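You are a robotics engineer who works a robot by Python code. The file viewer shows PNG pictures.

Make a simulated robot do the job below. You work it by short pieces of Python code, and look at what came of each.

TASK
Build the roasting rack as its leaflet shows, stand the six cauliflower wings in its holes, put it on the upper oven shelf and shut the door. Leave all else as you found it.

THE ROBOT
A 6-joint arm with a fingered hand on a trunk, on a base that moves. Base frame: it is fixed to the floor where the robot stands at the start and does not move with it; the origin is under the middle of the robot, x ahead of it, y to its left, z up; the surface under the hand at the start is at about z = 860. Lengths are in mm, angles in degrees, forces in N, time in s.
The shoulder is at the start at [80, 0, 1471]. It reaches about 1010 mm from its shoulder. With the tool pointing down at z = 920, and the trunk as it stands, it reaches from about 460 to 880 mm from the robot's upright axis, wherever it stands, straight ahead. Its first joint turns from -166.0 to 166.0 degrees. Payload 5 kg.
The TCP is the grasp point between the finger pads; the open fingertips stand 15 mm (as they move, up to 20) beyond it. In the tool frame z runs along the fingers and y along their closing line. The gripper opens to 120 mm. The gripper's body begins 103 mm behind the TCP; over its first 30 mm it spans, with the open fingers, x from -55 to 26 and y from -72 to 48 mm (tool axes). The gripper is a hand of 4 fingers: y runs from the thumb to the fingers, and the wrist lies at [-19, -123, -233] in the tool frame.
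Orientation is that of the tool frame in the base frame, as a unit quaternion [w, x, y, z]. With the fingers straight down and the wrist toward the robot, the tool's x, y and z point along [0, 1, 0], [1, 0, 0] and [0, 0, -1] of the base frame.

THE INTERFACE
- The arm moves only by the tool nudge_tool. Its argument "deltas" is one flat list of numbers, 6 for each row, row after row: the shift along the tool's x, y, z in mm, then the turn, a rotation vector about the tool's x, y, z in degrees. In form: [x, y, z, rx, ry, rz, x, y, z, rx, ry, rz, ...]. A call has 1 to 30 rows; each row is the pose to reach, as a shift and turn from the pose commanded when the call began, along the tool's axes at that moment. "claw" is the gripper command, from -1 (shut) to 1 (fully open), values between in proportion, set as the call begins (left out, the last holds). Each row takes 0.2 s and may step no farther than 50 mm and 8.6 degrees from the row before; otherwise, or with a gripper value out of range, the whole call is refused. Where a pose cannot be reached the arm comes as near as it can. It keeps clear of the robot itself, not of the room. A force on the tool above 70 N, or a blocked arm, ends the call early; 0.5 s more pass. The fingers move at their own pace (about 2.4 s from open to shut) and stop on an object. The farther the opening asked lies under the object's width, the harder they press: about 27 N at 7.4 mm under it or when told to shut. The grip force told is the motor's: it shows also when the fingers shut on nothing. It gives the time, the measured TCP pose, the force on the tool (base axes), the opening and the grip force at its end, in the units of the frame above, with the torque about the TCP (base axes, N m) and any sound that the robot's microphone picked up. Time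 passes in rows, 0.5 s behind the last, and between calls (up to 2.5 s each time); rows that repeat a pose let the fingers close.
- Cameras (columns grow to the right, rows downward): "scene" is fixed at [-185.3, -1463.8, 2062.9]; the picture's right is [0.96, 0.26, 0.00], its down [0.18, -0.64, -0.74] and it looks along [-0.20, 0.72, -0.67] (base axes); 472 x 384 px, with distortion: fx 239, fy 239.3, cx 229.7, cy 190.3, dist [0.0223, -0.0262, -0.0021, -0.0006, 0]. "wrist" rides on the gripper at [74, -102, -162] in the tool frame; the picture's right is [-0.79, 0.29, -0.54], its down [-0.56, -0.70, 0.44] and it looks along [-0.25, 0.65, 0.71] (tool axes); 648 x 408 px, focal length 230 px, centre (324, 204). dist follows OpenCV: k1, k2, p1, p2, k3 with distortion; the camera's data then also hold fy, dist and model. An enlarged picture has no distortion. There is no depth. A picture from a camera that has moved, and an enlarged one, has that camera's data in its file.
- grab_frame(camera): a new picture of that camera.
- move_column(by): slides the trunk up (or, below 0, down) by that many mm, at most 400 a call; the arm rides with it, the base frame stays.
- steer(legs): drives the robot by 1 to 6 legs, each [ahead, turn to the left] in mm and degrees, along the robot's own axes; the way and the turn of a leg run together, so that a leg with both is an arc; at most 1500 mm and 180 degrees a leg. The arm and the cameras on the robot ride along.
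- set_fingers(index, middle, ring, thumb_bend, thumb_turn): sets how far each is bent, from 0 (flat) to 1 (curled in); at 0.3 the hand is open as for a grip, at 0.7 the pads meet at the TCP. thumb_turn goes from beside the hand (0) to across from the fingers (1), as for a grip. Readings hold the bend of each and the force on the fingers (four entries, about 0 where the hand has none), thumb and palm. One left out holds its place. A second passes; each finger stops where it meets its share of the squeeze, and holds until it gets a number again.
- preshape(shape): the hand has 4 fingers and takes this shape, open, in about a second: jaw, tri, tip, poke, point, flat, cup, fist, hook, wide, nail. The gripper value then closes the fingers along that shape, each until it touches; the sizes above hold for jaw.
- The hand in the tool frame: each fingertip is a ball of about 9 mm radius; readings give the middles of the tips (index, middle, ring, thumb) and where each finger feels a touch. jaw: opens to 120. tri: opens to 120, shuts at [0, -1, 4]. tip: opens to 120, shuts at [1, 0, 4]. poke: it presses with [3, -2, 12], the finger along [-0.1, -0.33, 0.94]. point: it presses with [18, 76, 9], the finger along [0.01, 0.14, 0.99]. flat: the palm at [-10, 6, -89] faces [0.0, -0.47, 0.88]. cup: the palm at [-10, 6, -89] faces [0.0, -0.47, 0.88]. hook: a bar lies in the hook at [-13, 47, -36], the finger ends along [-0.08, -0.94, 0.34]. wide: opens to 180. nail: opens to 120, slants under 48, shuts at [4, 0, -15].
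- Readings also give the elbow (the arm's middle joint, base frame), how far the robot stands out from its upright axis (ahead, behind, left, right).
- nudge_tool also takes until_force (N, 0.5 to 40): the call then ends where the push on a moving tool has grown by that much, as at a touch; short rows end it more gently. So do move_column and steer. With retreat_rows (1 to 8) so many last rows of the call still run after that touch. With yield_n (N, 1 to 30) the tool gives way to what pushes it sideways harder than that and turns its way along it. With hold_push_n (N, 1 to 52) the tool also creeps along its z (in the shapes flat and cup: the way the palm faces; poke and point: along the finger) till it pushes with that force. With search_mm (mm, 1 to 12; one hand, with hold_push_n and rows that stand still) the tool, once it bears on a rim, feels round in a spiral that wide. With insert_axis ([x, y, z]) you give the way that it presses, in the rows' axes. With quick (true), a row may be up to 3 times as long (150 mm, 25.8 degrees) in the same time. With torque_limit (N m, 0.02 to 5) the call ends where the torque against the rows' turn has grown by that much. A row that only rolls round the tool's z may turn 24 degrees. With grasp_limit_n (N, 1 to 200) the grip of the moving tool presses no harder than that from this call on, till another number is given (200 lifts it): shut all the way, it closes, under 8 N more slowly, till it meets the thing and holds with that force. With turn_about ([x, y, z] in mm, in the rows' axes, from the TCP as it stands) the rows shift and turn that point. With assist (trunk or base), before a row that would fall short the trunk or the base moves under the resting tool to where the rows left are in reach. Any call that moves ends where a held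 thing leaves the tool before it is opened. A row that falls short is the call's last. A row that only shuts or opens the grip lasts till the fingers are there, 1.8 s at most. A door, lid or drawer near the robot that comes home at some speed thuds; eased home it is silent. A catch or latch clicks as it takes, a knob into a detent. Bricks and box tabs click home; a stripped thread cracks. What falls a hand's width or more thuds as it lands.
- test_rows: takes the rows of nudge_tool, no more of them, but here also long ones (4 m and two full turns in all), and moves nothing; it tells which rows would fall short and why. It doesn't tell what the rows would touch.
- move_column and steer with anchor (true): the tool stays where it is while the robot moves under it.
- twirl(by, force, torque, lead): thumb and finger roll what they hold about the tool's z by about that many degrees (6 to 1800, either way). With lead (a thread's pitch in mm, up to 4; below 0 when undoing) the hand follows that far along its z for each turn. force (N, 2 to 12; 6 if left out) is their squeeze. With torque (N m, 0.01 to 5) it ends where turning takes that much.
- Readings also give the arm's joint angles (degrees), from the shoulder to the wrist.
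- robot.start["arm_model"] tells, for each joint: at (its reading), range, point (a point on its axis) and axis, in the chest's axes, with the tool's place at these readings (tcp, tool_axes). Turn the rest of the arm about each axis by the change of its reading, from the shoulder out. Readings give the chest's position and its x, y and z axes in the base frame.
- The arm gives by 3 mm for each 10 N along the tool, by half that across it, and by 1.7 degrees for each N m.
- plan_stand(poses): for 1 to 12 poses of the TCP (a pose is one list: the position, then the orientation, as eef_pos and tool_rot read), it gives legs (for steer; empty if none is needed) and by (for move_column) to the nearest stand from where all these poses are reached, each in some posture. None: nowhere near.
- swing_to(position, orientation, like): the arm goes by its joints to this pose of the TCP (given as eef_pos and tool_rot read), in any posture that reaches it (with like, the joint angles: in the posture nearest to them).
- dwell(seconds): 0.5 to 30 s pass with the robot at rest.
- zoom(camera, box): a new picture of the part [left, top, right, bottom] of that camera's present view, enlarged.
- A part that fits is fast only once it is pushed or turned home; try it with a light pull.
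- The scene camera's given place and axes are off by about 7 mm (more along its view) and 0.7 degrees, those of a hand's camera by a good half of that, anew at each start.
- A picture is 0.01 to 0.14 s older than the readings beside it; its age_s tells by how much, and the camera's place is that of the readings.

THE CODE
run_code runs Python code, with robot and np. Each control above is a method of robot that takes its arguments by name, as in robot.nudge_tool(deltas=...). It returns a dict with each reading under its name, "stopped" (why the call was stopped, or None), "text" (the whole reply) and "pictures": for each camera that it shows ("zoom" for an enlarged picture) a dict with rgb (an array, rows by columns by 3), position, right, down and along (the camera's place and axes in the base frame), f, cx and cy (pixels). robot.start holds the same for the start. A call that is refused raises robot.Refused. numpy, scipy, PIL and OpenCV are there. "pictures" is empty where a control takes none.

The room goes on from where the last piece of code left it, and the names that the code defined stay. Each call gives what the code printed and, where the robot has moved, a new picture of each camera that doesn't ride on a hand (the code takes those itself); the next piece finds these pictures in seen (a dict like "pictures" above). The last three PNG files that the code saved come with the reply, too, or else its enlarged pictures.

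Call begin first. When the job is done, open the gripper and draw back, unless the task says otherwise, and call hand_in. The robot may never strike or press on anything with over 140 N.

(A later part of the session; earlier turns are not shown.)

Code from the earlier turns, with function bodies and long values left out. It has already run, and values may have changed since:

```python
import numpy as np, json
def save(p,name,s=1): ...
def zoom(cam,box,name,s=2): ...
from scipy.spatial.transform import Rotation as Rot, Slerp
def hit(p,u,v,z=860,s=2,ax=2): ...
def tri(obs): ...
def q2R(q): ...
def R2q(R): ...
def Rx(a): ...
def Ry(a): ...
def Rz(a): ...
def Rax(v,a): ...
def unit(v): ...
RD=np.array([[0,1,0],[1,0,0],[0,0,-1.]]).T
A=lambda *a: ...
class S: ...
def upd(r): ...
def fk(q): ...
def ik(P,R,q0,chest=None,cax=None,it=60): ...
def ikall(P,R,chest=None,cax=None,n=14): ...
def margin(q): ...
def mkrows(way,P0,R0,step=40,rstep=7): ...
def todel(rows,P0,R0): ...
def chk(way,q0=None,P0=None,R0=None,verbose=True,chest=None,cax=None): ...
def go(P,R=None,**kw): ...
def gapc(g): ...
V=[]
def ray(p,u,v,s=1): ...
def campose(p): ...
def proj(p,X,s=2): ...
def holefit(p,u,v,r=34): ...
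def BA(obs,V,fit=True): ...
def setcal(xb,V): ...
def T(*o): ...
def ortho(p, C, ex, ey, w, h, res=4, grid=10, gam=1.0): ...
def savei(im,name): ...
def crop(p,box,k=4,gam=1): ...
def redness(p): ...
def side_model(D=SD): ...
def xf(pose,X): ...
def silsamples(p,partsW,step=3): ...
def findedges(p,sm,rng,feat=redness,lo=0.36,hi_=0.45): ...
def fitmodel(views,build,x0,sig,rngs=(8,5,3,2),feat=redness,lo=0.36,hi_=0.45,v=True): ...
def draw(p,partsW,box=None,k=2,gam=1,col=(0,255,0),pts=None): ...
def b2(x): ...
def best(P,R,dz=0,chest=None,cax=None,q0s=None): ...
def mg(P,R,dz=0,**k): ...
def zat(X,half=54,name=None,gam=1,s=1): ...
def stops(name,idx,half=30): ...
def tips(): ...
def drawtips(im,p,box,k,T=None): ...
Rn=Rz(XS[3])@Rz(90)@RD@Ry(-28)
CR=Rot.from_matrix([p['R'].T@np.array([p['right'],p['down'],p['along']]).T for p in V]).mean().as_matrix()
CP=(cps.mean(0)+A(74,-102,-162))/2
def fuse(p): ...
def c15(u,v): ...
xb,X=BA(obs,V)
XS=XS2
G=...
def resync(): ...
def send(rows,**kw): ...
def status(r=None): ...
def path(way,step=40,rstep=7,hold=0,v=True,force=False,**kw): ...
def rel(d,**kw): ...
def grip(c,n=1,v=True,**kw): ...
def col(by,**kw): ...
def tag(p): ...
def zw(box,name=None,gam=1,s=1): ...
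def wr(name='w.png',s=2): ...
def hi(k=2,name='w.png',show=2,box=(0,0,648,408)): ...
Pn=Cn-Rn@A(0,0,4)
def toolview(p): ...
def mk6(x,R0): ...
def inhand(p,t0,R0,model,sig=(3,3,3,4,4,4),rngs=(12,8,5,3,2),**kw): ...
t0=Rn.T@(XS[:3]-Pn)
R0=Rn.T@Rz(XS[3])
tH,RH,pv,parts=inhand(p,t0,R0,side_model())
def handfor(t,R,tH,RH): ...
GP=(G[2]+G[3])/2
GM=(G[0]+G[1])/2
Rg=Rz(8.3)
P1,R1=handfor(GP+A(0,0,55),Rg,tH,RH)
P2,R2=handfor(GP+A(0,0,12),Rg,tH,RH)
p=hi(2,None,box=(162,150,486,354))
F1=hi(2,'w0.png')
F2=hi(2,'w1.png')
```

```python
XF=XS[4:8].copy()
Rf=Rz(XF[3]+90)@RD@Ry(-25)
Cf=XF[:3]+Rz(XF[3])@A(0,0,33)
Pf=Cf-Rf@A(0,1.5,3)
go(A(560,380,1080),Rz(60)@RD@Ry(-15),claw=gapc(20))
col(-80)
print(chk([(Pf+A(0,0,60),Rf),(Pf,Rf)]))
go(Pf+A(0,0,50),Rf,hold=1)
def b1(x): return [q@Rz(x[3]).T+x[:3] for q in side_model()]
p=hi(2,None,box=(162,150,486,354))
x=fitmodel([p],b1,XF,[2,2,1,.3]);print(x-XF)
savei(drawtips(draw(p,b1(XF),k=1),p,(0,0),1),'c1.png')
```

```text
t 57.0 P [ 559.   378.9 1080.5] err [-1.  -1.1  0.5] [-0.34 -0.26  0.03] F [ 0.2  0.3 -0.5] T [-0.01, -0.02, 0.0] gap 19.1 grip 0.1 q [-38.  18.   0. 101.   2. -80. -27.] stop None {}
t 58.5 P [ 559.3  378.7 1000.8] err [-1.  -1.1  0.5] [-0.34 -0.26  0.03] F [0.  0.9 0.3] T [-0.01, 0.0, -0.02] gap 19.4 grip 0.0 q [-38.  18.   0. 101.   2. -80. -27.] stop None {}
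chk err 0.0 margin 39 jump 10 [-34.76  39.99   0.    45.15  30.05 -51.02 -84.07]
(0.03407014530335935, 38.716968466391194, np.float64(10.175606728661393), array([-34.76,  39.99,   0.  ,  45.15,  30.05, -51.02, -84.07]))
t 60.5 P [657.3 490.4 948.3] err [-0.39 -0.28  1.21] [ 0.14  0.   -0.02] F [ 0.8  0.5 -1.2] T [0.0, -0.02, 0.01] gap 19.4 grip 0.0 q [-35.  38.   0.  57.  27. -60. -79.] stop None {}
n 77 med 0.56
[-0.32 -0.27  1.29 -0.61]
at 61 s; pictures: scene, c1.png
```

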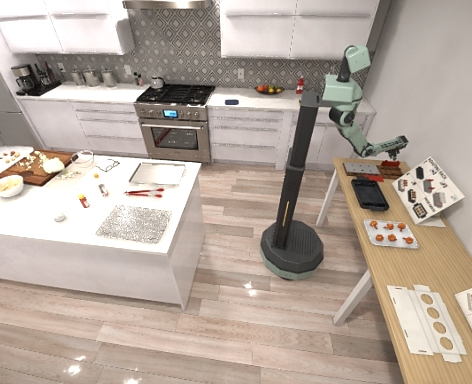

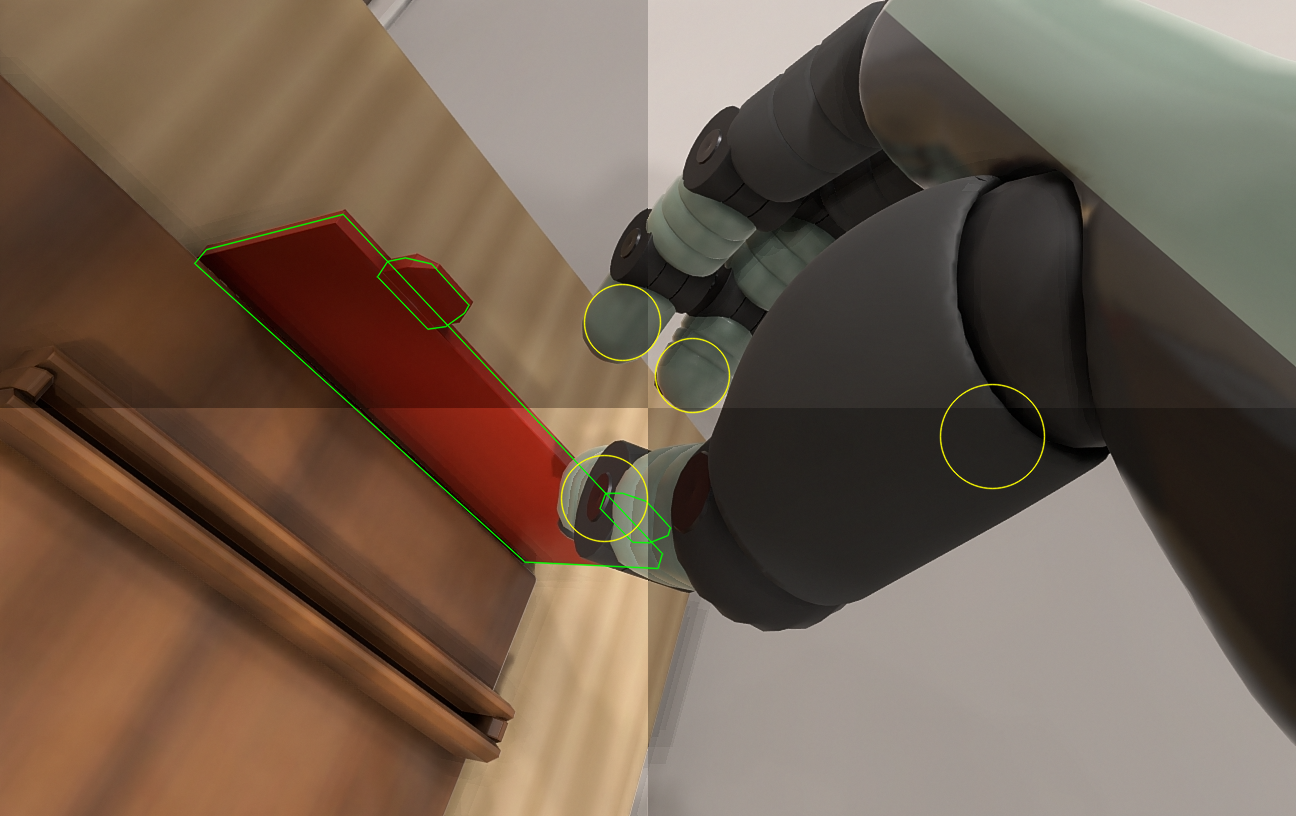

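```python
go(Pf+A(0,0,30),Rf,v=False)
go(Pf,Rf,step=6,hold=1,until_force=3)
S.learn=False
grip(gapc(11),v=False)
grip(-1,n=3,grasp_limit_n=16)
print(S.r['finger forces'],S.r['fingertips'])
t0=Rf.T@(XF[:3]-Pf);R0=Rf.T@Rz(XF[3]);tH,RH=t0,R0
def look(name=None,sig=(3,3,3,4,4,4)):
    global tH,RH,pH,partsH
    pH=hi(2,None,box=(162,150,486,354))
    tH,RH,pv,partsH=inhand(pH,tH,RH,side_model(),sig=sig)
    print(S.r['t'],'pinch',RH.T@(A(0,2,2.3)-tH),'rot',np.degrees(Rot.from_matrix(R0.T@RH).as_rotvec()),S.r['finger forces'],S.r['grip_force'])
    if name: savei(draw(pv,partsH,(250,200,950,760),1.6),name)
look()
rel([0,0,4],step=2);look()
for k in range(2):
    upd(robot.dwell(seconds=4));look('c1.png')
print(S.r['fingertips'],S.r['touch'])
```

```text
t 62.8 P [657.5 489.6 896.2] err [-0.19 -1.08 -0.89] [0.11 0.11 0.09] F [0.  0.4 0. ] T [0.02, 0.02, -0.01] gap 19.4 grip 0.1 q [-35.  40.   0.  45.  30. -51. -84.] stop None {}
t 65.3 P [656.7 491.1 897.3] err [-0.95  0.64  0.39] [ 0.1  -0.16  0.08] F [ 0.1 -0.7  0.5] T [0.02, 0.0, 0.0] gap 0.0 grip 16.4 q [-35.  40.   0.  46.  30. -51. -84.] stop None {'mean force': [-0.15, -0.09, 0.31], 'touch': [[11.7, 2.6, 3.0], [-12.4, 3.7, 4.1], None, [-0.2, -0.3, 3.4]]}
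[7.6, 7.8, 0.0, 0.0, 15.4, 0.0] [[11.1, 8.4, 5.2], [-12.1, 8.5, 3.7], [-33.0, -7.5, -71.8], [0.1, -8.1, 2.8]]
n 98 med 0.37
65.3 pinch [ 0.65  1.29 29.92] rot [-1.24 -1.27 -1.75] [7.6, 7.8, 0.0, 0.0, 15.4, 0.0] 16.4
t 66.2 P [656.1 489.9 901.7] err [-1.55 -0.56  0.79] [ 0.1  -0.16  0.08] F [-0.3 -0.3 -0.7] T [0.0, -0.01, 0.0] gap 0.0 grip 16.1 q [-35.  40.   0.  47.  30. -52. -84.] stop None {'touch': [[10.5, 3.6, 4.2], [-12.7, 2.9, 3.8], None, [0.3, -1.4, 4.7]]}
n 96 med 0.28
66.2 pinch [ 0.95  1.73 30.94] rot [-3.04 -0.37 -1.52] [7.7, 7.7, 0.0, 0.1, 15.3, 0.1] 16.1
n 99 med 0.34
70.2 pinch [ 0.31  1.28 31.94] rot [-2.79 -0.05 -0.82] [7.9, 7.3, 0.1, 0.1, 15.2, 0.0] 15.9
n 100 med 0.36
74.2 pinch [ 0.19  1.17 31.99] rot [-2.9  -0.11 -0.83] [7.9, 7.3, 0.0, 0.0, 15.1, 0.1] 16.2
[[11.1, 8.4, 5.2], [-12.1, 8.5, 3.7], [-33.4, -4.8, -78.2], [0.8, -9.3, 2.1]] [[10.2, 1.6, 4.1], [-11.7, 3.0, 4.4], None, [0.3, -1.0, 3.7]]
at 74 s; pictures: scene, c1.png
```

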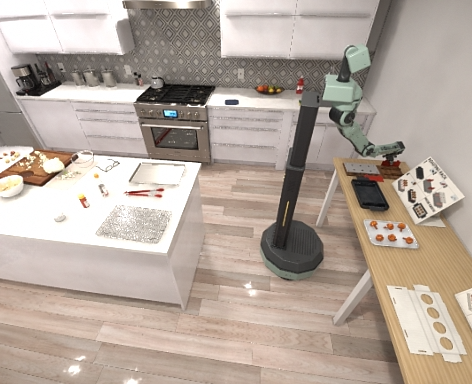

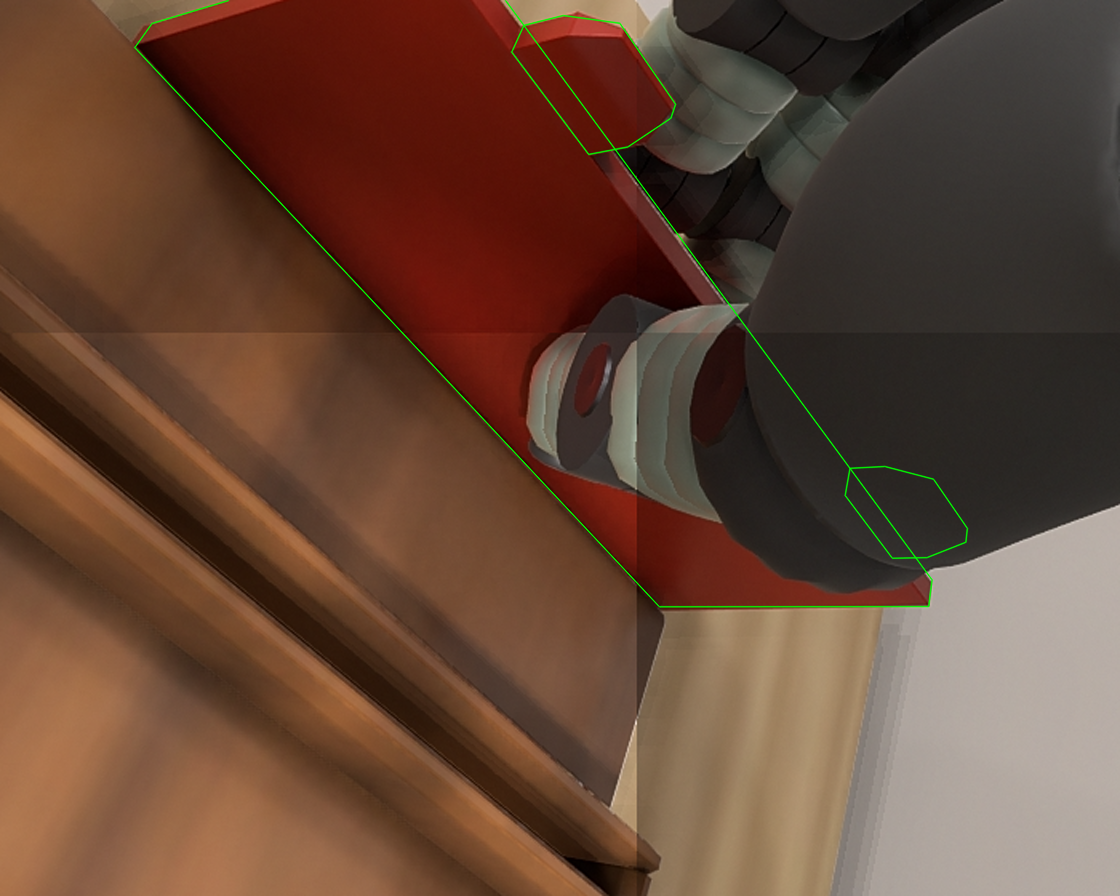

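```python
S.learn=True
rel([0,0,45],step=8)
P,R=handfor(A(480,400,908),Rg,tH,RH);go(P,R,step=15);look()
col(85)
P,R=handfor(A(470,380,908),Rg,tH,RH);go(P,R,step=15)
P,R=handfor(A(440,150,905),Rg,tH,RH);go(P,R,step=15);look()
P2,R2=handfor(GM+A(0,0,12),Rg,tH,RH);print(chk([(P2,R2),(P2-A(0,0,35),R2)]))
go(P2,R2,step=15,hold=1);look()
p=pH
print('plate',p['P']+p['R']@tH-GM,np.degrees(Rot.from_matrix(Rg.T@p['R']@RH).as_rotvec()))
def groove(C,R=None):
    R=Rg if R is None else R
    return [C+np.array([[-74.5,s*4.7,0],[74.5,s*4.7,0]])@R.T for s in(-1,1)]+[C+np.array([[s*72.8,-2.7,0],[s*72.8,2.7,0]])@R.T for s in(-1,1)]
savei(draw(p,[q@p['R'].T+p['P'] for q in partsH]+groove(GM),(200,130,900,680),2,0.6),'c1.png')
```

```text
t 75.7 P [657.  489.9 945.9] err [-0.65 -0.56 -0.01] [ 0.1  -0.16  0.08] F [ 0.6 -0.2 -1.2] T [-0.02, 0.01, -0.01] gap 0.0 grip 15.7 q [-35.  38.   0.  56.  27. -59. -79.] stop None {'touch': [[11.7, 2.2, 3.6], [-11.9, 3.2, 4.0], None, [-0.1, -0.9, 3.8]]}
t 79.0 P [479.8 398.8 944. ] err [ 0.4  -0.16  2.02] [ 0.07  0.02 -0.25] F [ 0.8 -0.2 -0.7] T [-0.02, 0.03, 0.04] gap 0.0 grip 15.5 q [-37.   8.   0. 103.  25. -72. -70.] stop None {'touch': [[12.5, 2.0, 3.7], [-11.2, 2.1, 4.1], None, [0.0, -2.5, 3.9]]}
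n 67 med 0.19
79.0 pinch [ 0.65  1.79 32.23] rot [-4.26 -0.34 -0.09] [8.3, 7.2, 0.0, 0.0, 15.4, 0.0] 15.5
t 80.5 P [ 479.1  399.9 1027.1] err [ 0.4  -0.16  2.02] [ 0.07  0.02 -0.25] F [-0.5  0.1 -0.2] T [-0.01, -0.01, -0.01] gap 0.0 grip 15.7 q [-37.   8.   0. 103.  25. -72. -70.] stop None {'touch': [[10.9, 1.6, 4.1], [-12.3, 3.1, 3.6], None, [0.4, -2.2, 4.3]]}
t 82.2 P [469.1 379.9 941.6] err [-0.65  0.3  -0.57] [-0.45  0.12 -0.02] F [ 0.2 -0.3 -1. ] T [0.04, 0.01, 0.03] gap 0.0 grip 16.2 q [-35.   3.   0.  94.  30. -60. -78.] stop None {'touch': [[11.1, 2.2, 3.9], [-11.6, 3.0, 3.4], None, [0.1, -2.0, 4.5]]}
t 85.9 P [439.4 150.9 939.4] err [-0.35  1.3   0.23] [-0.01 -0.1   0.18] F [-0.2  0.4 -1.6] T [-0.01, 0.04, -0.03] gap 0.0 grip 16.3 q [  -0.  -11.    0.  108.   45.  -81. -107.] stop None {'touch': [[10.8, 2.3, 4.2], [-11.2, 3.3, 3.8], None, [0.0, -1.6, 4.0]]}
n 95 med 0.27
85.9 pinch [ 1.87  2.92 31.67] rot [-3.7   0.8   1.02] [8.6, 7.2, 0.1, 0.0, 15.9, 0.0] 16.3
chk err 0.0 margin 14 jump 7 [  31.61   -2.35    0.     91.67   46.67  -97.36 -134.03]
(0.012064080934659455, 13.615632283043084, np.float64(6.982906344237704), array([  31.61,   -2.35,    0.  ,   91.67,   46.67,  -97.36, -134.03]))
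t 89.2 P [452.8 -45.1 930.1] err [-0.51 -1.03  0.19] [-0.1  -0.07  0.1 ] F [-0.6  0.8 -0.5] T [0.02, 0.0, -0.01] gap 0.0 grip 16.0 q [  32.   -3.    0.   98.   47. -102. -130.] stop None {'touch': [[11.1, 2.5, 4.0], [-11.6, 3.3, 4.7], None, [-0.1, -2.2, 4.2]]}
n 112 med 0.2
89.2 pinch [ 1.58  2.99 31.47] rot [-3.62  0.4   0.91] [8.5, 7.1, 0.0, 0.1, 15.7, 0.1] 16.0
plate [ 0.18 -0.76 12.53] [-0.03 -0.52 -0.04]
at 89 s; pictures: scene, c1.png
```

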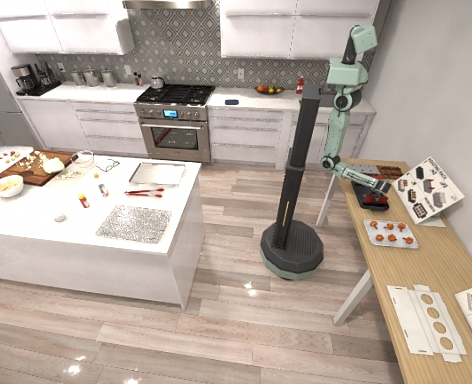

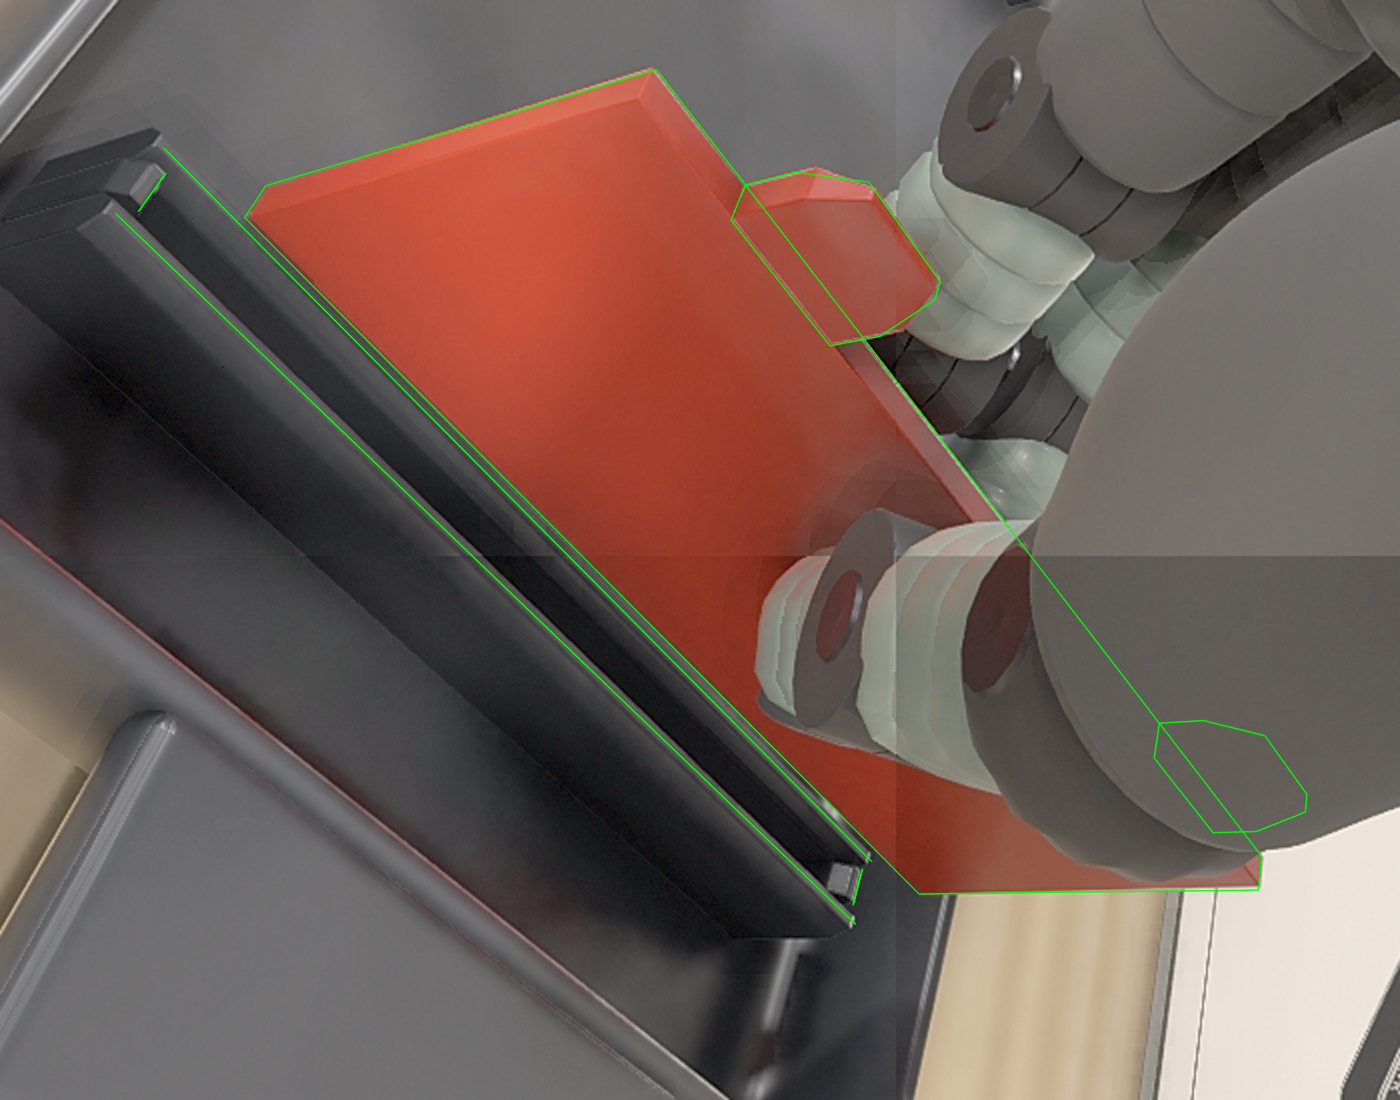

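```python
S.learn=False
P2,R2=handfor(GM+A(-0.8,-0.3,3),Rg,tH,RH)
go(P2,R2,step=4,hold=1,v=False)
z0=S.Pc[2]
rel([0,0,-12],step=1.5,until_force=3)
print(z0-S.P[2]);look()
p=pH;print('plate',p['P']+p['R']@tH-GM,np.degrees(Rot.from_matrix(Rg.T@p['R']@RH).as_rotvec()))
savei(draw(p,[q@p['R'].T+p['P'] for q in partsH]+groove(GM),(200,130,900,680),1.6,0.6),'c1.png')
```

```text
t 91.8 P [453.  -44.8 916.1] err [ 0.77 -0.47  7.39] [-0.19 -0.13 -0.16] F [-0.2 -1.1 -1.1] T [-0.05, -0.02, -0.04] gap 0.0 grip 15.8 q [  32.   -3.    0.   96.   47. -100. -131.] stop stopped in row 6: the force on the tool changed by as much as was asked; the commanded pose now lies on the row's line, as far along as the tool got {'touch': [[10.9, 1.3, 4.0], [-11.6, 2.1, 4.4], None, [-0.2, -1.4, 3.6]], 'stopped in row 6': "the force on the tool changed by as much as was asked; the commanded pose now lies on the row's line, as far along as the tool got"}
4.613560595727222
n 121 med 0.27
91.8 pinch [ 2.58  4.09 29.73] rot [-3.16  1.11  1.58] [9.9, 6.8, 0.0, 0.1, 17.1, 0.0] 15.8
plate [-1.07 -2.15 -0.03] [0.34 0.58 0.55]
at 92 s; pictures: scene, c1.png
```

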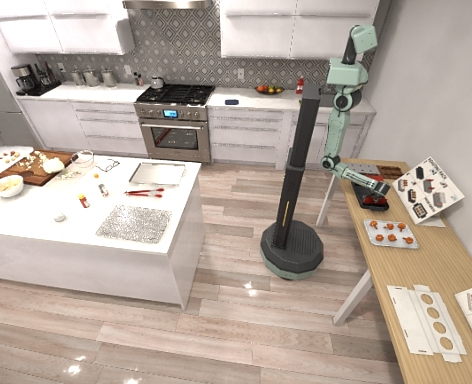

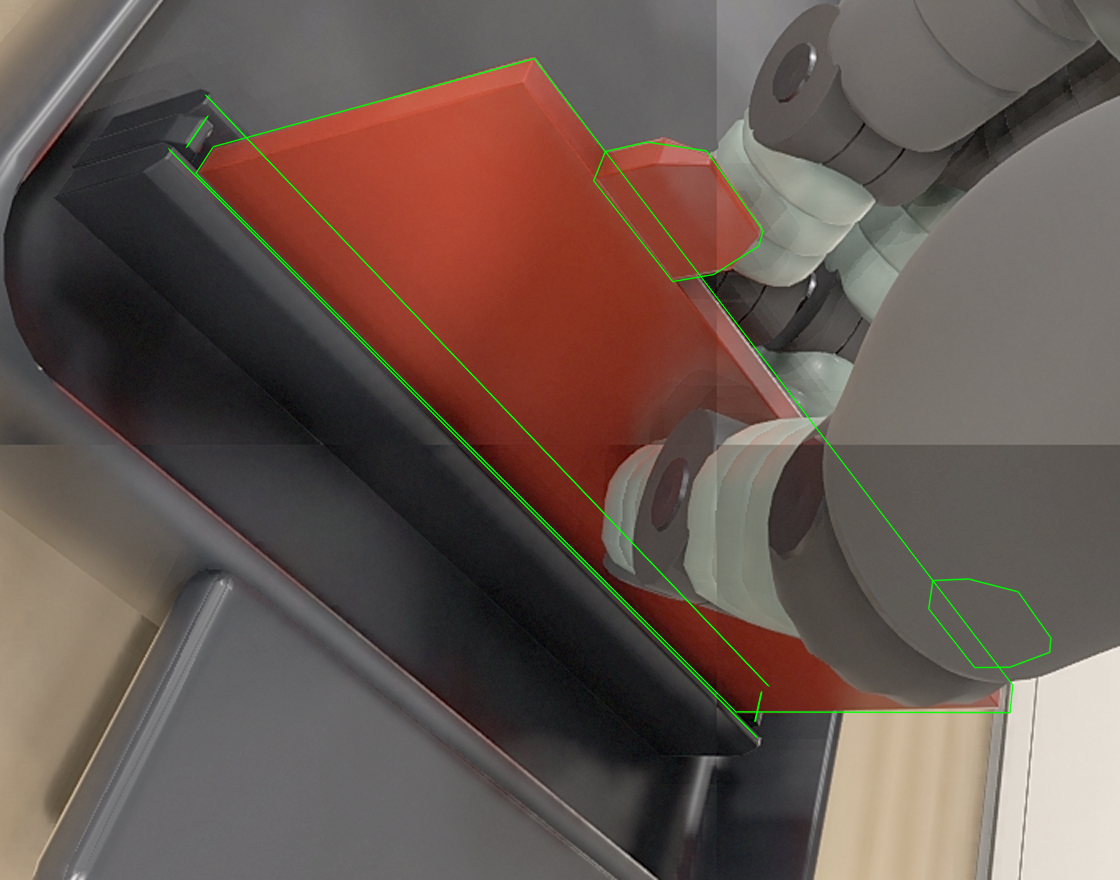

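```python
r=upd(robot.dwell(seconds=1));print(r['mean force'],r['wrist_torque'])
a=zat(G[0],20,None);b=zat(G[1],20,None)
savei(np.hstack([crop(a,(0,0,648,408),1,0.5),crop(b,(0,0,648,408),1,0.5)]),'c1.png')
z=zoom('scene',[356,190,392,218],'z1.png',2)
```

```text
[-1.21, -0.49, -0.74] [-0.02, 0.01, -0.02]
at 93 s; pictures: scene, c1.png, z1.png
```

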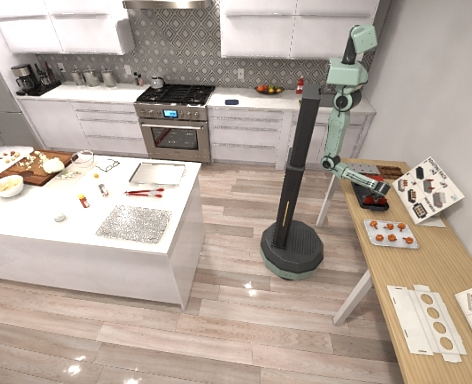

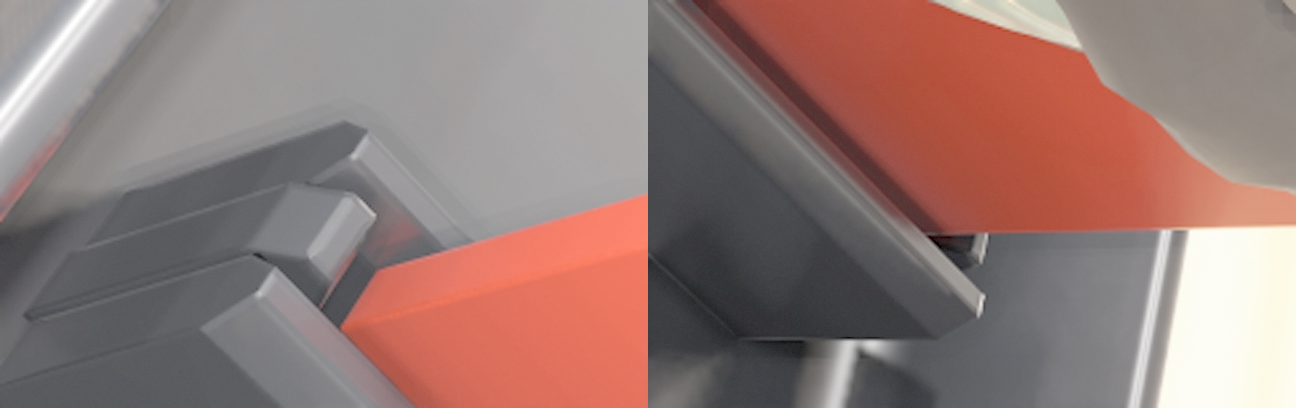

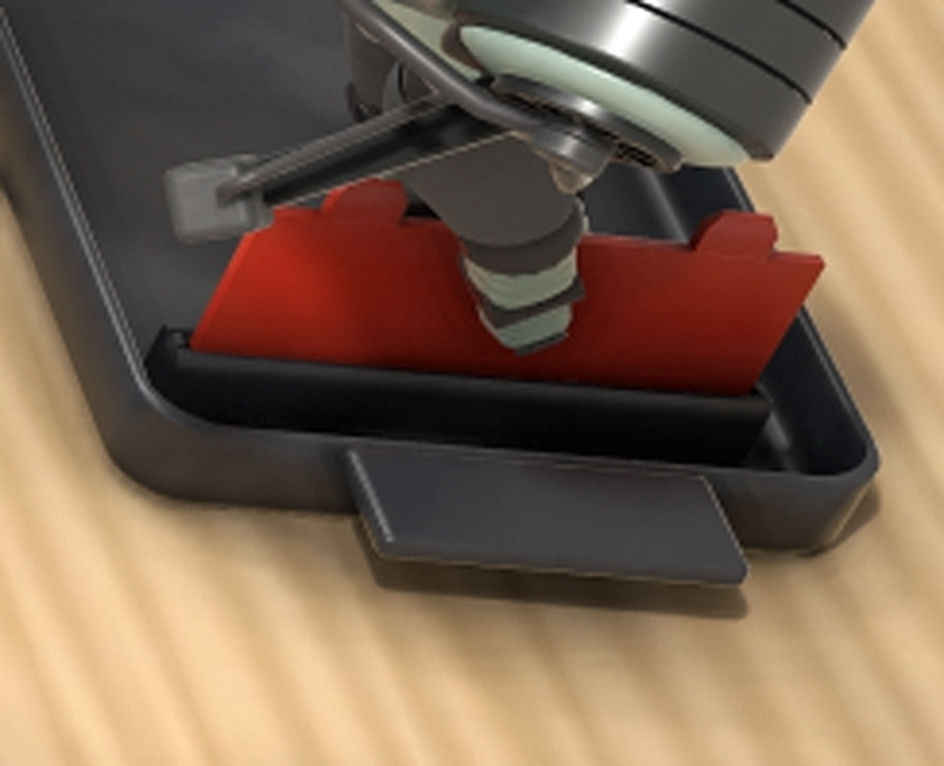

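```python
rel([-1,-0.3,0],v=False)
z0=S.Pc[2]
rel([0,0,-16],step=1.5,until_force=5,hold=2)
print(z0-S.P[2],S.P[2]-(P2[2]-3))
r=upd(robot.dwell(seconds=1));print(r['mean force'],r['wrist_torque'],r['finger forces'])
z=zoom('scene',[356,190,392,218],'z1.png',2)
```

```text
t 96.4 P [451.4 -45.9 900.6] err [-0.6 -0.8  0.5] [ 0.09 -0.11  0.13] F [-0.2  0.8  0.4] T [0.04, 0.02, -0.04] gap 0.0 grip 16.1 q [  32.   -2.    0.   93.   46.  -98. -133.] stop stopped in row 13: the force on the tool changed by as much as was asked; the commanded pose now lies on the row's line, as far along as the tool got {'mean force': [-1.0, -0.11, 3.64], 'touch': [[11.0, 0.8, 4.2], [-12.4, 1.8, 3.7], None, [0.5, -2.3, 4.0]], 'stopped in row 13': "the force on the tool changed by as much as was asked; the commanded pose now lies on the row's line, as far along as the tool got"}
15.5 -17.113560595727222
[-0.42, -0.25, 1.11] [-0.02, 0.03, 0.0] [8.8, 7.4, 0.0, 0.0, 16.5, 0.0]
at 97 s; pictures: scene, z1.png
```

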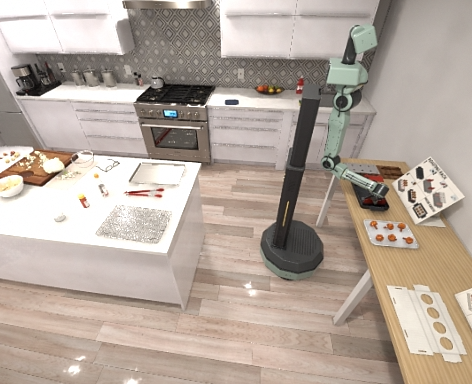

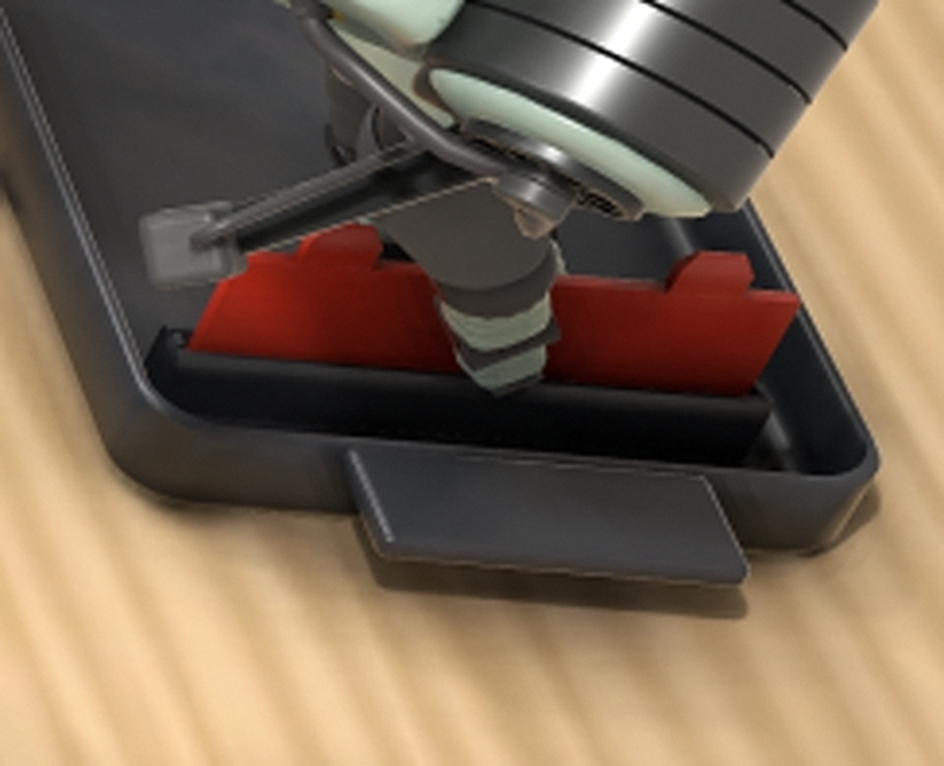

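```python
grip(gapc(30),n=2);print(S.r['text'].split('\n')[-1])
S.learn=True
rel([0,0,55],step=10,hold=1)
Va=hi(2,None,box=(108,150,432,354))
go(A(510,-70,1000),Rz(8)@Ry(15)@RD,hold=1);Vb=hi(2,'w1.png')
def b6(x): return [q@(Rg@Rot.from_rotvec(np.radians(x[3:6])).as_matrix()).T+x[:3] for q in side_model()]
x=fitmodel([Va,Vb],b6,np.r_[GM[:2],864,0,0,0],[3,3,3,2,2,2]);print(x,GM)
savei(draw(Va,b6(x)+groove(GM),k=1,gam=0.6),'c1.png')
```

```text
t 99.1 P [451.4 -45.9 900.3] err [ 0.   0.  -0.3] [0. 0. 0.] F [-0.1  0.2 -0.1] T [0.0, 0.01, 0.05] gap 28.3 grip 0.0 q [  32.   -2.    0.   93.   46.  -98. -133.] stop None {'mean force': [-0.08, 0.0, 0.28]}
chest axes: [[1.0, 0.0, 0.0], [0.0, 1.0, 0.0], [0.0, 0.0, 1.0]]
t 101.0 P [451.4 -45.5 955.1] err [ 0.   0.4 -0.5] [0. 0. 0.] F [-0.7  0.1 -0.6] T [0.01, -0.01, 0.0] gap 28.3 grip 0.1 q [  32.   -3.    0.  102.   48. -105. -126.] stop None {}
t 104.2 P [ 510.9  -69.4 1000. ] err [0.9 0.6 0. ] [-0.17  0.13 -0.54] F [-0.2  0.1  1.1] T [0.02, 0.04, 0.0] gap 28.3 grip 0.1 q [ 14.   3.   0. 111.   8. -94. -20.] stop None {}
n 174 med 0.43
[451.05 -46.11 865.15  -0.81   1.17  -0.23] [452.59 -44.99 884.3 ]
at 104 s; pictures: scene, w1.png, c1.png
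```

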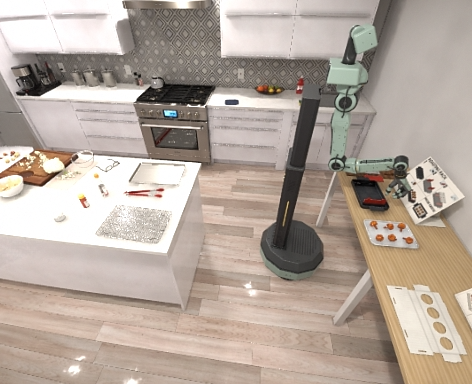

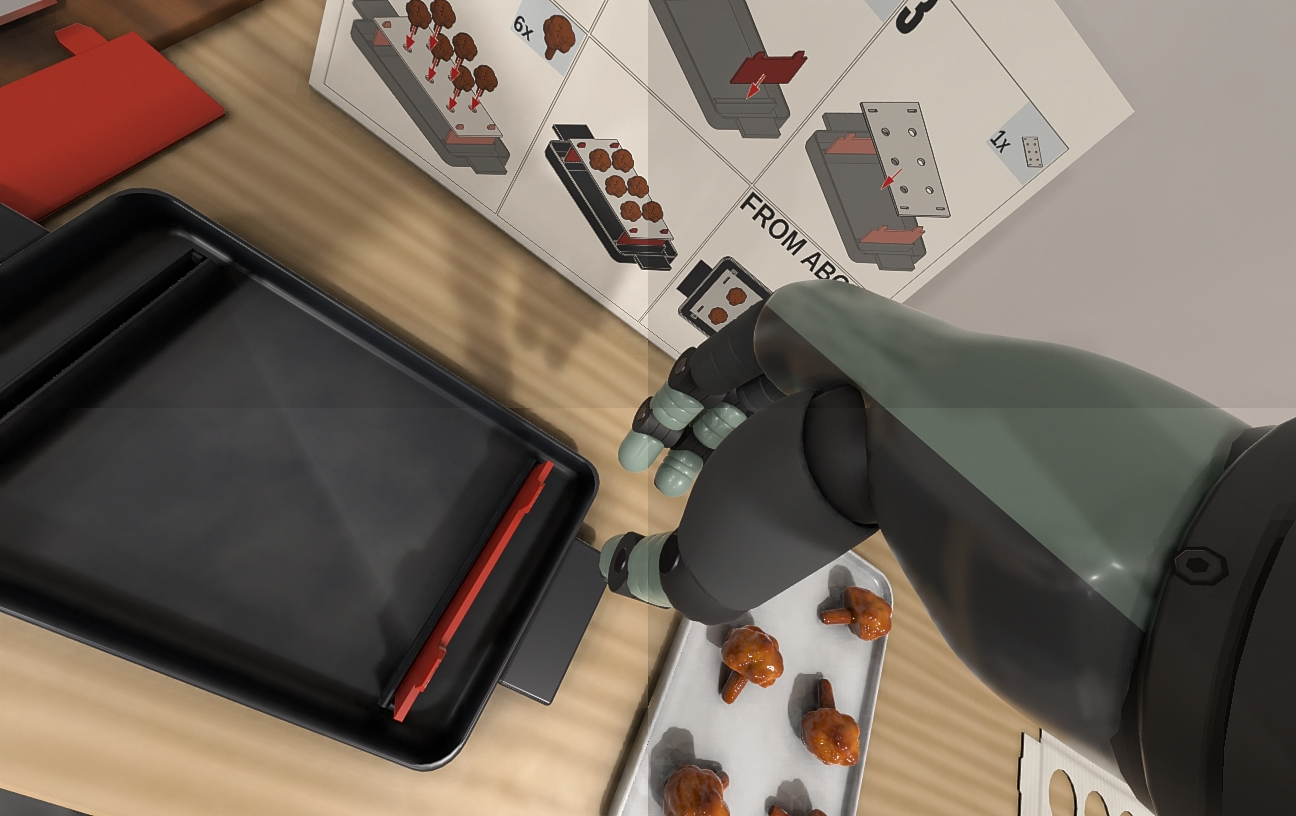

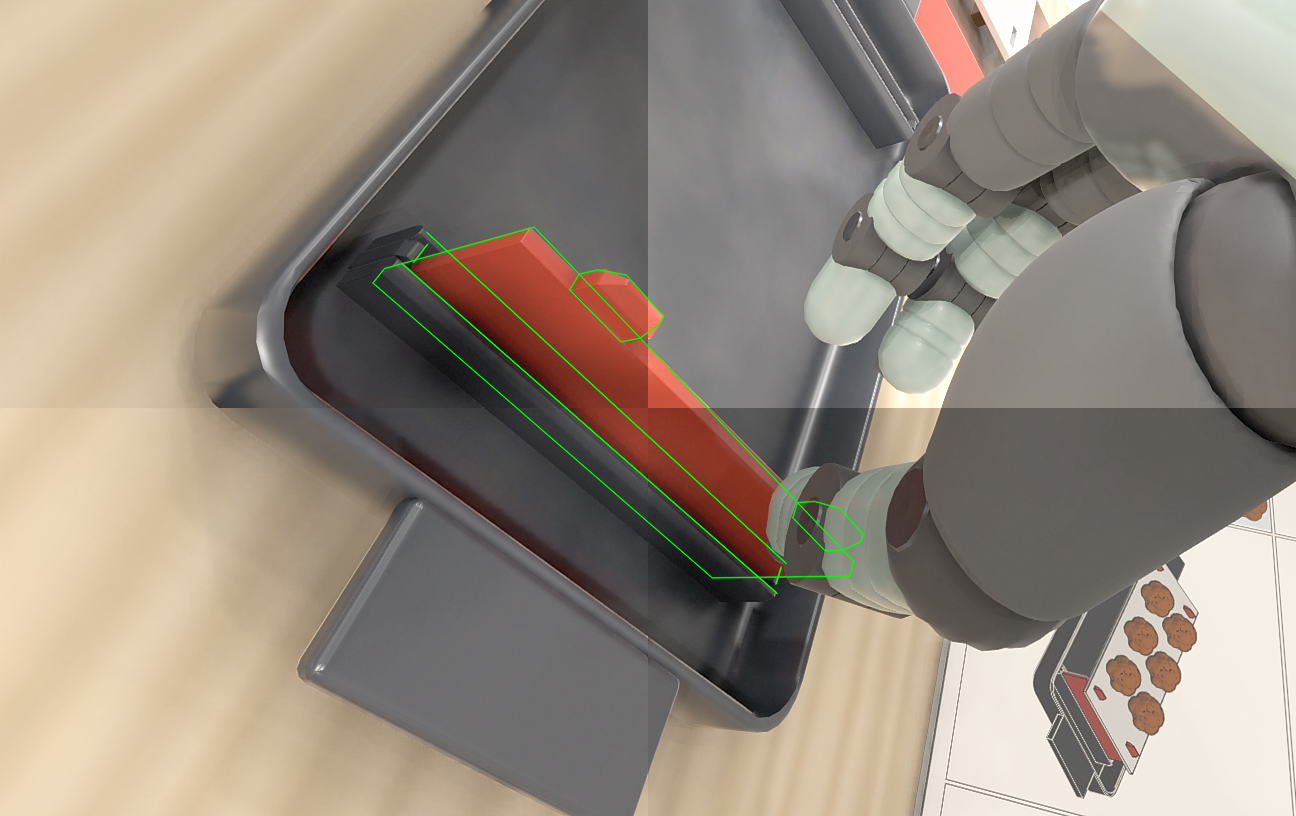

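```python
Rl0=Rz(6)@Rx(-76)
def bl(x): return [q@(Rl0@Rot.from_rotvec(np.radians(x[3:6])).as_matrix()).T+x[:3] for q in side_model()]
c=tri([(F1,581,666,1),(F2,551,404,1),(Vb,226,115,1)]);print(c)
d=tri([(F1,515,488,1),(F2,354,532,1)]);print(d)
e=tri([(F1,616,600,1),(F2,499,356,1),(Vb,134,32,1)]);print(e)
x=fitmodel([F1,F2,Vb],bl,np.r_[c[0]-Rl0@A(69,-2.2,0),0,0,0],[5,5,5,5,5,5],rngs=(14,8,5,3,2));print(x)
tL,RL=mk6(x,Rl0);print(RL.T)
savei(draw(F2,bl(x),(200,280,700,640),2.4,pts=np.array([X[n] for n in X if n[0] in 'ph'])),'c1.png')
print('table corner',tri([(V[7],245,88,1),(V[8],507,186,1),(F1,517,92,1)]))
print('front edge',hit(F1,0,337,860,1),hit(V[8],0,583,860,1),hit(V[9],0,408,860,1),hit(V[1],0,664,860,1),hit(V[1],400,812,860,1))
print('board near corner',tri([(V[7],14,376,1),(V[8],398,365,1),(F1,333,329,1)]), 'far',tri([(V[4],574,364,1),(F2,606,224,1)]))
for n,(u,v) in {'h1':(546,297),'h4':(503,353)}.items(): print(n,hit(F1,*holefit(F1,u,v,22),888.2,1)-X[n])
for n,(u,v) in {'h2':(114,411),'h3':(232,319),'h6':(346,388),'h5':(252,484),'h4':(125,613)}.items(): print(n,hit(F2,*holefit(F2,u,v,40),888.2,1)-X[n])
```

```text
(array([575.27, 256.43, 863.66]), [1.5, 0.1, 1.5])
(array([432.48, 291.02, 875.57]), [0.8, 0.8])
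(array([571.14, 306.91, 874.81]), [1.4, 1.0, 0.5])
n 389 med 0.99
[506.68 251.02 861.32   0.93   0.31  -0.99]
[[ 1.    0.1   0.02]
 [-0.01  0.26 -0.97]
 [-0.1   0.96  0.26]]
table corner (array([217.31, 522.68, 858.7 ]), [0.6, 0.8, 0.2])
front edge [263.35 185.35 860.  ] [282.3   66.52 860.  ] [302.05 -80.88 860.  ] [274.52 110.31 860.  ] [ 307.02 -120.65  860.  ]
board near corner (array([305.44, 268.46, 864.22]), [1.0, 1.9, 0.9]) far (array([747.87, 327.36, 869.17]), [0.0, 0.0])
h1 [ 0.05 -0.23  0.07]
h4 [-0.67 -0.43  0.01]
h2 [ 0.59  0.63 -0.26]
h3 [0.33 0.08 0.27]
h6 [0.52 0.47 0.06]
h5 [ 0.23  0.37 -0.2 ]
h4 [0.34 0.35 0.01]
at 104 s; pictures: c1.png
```

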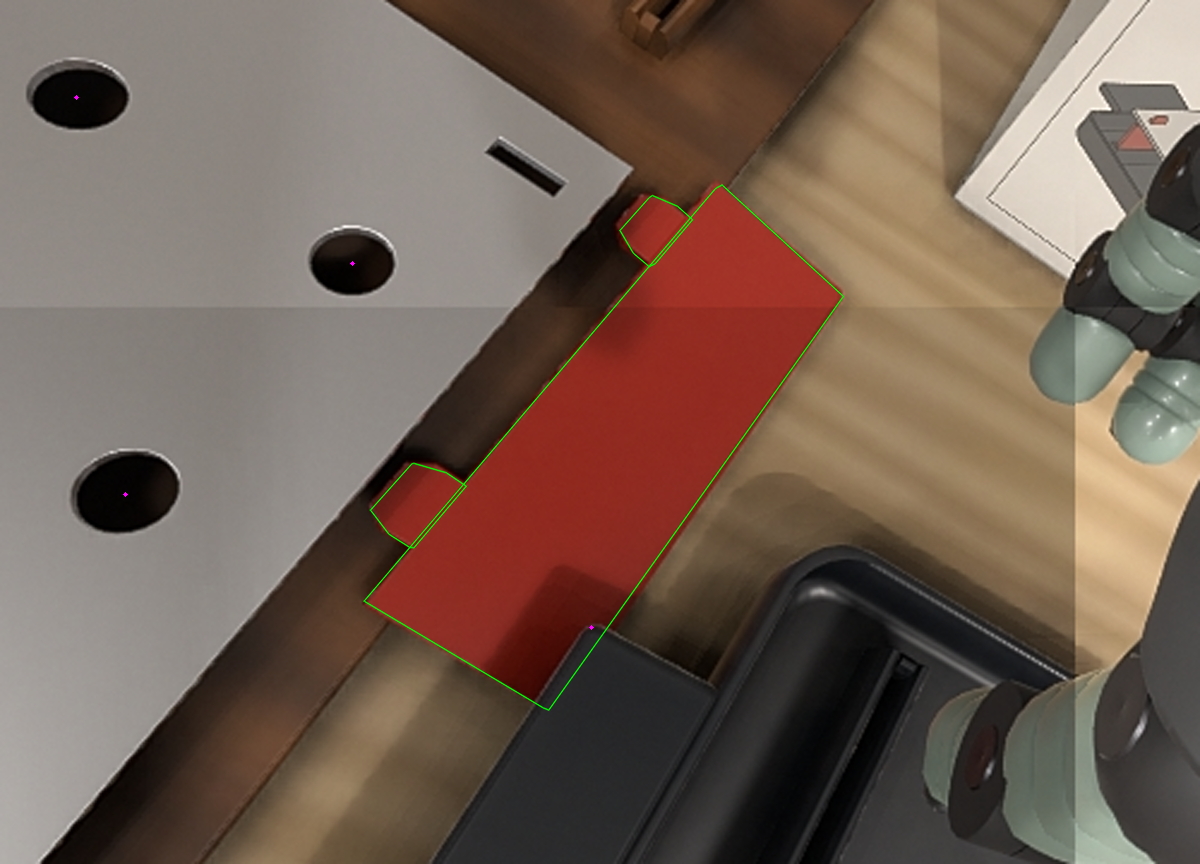

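```python
RT=Rz(8);e1=RT[:,0];e2=RT[:,1];ez=A(0,0,1)
def W(u,v,z): return RT@A(u,v,z)
def UV(P): return RT.T@np.array(P)
for tx in (15,25):
  for ty in (0,-10,-20):
    R=RT@Rx(tx)@Rz(90)@RD@Ry(ty)
    print(tx,ty,[mg(W(*p),R,0) for p in [(537,185,875),(537,235,875),(450,250,895),(500,200,960)]])
Rp=RT@Rx(20)@Rz(90)@RD@Ry(-10)
path([(W(520,150,1030),Rz(50)@RD),(W(500,200,990),Rp)])
upd(robot.set_fingers(index=0.1,middle=0.1,ring=0.1,thumb_bend=0.6,thumb_turn=1.0));print(S.r['fingertips'],S.r['bend'])
print([UV(t) for t in tips()])
z=zoom('scene',[345,135,405,185],'z1.png',2);p=hi(2,'w0.png')
```

```text
15 0 [34, 39, 37, 25]
15 -10 [40, 46, 46, 32]
15 -20 [48, 54, 54, 41]
25 0 [33, 38, 36, 25]
25 -10 [39, 44, 45, 33]
25 -20 [46, 52, 54, 41]
t 107.8 P [467.5 267.7 989.2] err [ 0.2   0.06 -0.8 ] [ 0.06 -0.15 -0.07] F [0.1 0.  0.8] T [-0.01, 0.01, -0.03] gap 28.3 grip 0.1 q [-10.   3.   0.  97.  56. -85. -87.] stop None {}
[[9.5, 55.9, 6.2], [-14.2, 56.2, 8.8], [-35.5, -3.9, -47.1], [0.4, -24.2, 4.0]] [0.38, 0.38, 0.86, 0.6, 1.0]
[array([ 491.86,  255.08, 1001.17]), array([ 515.65,  254.76, 1002.75]), array([ 526.69,  178.19, 1037.47]), array([500.22, 178.48, 977.38])]
at 109 s; pictures: scene, z1.png, w0.png
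```

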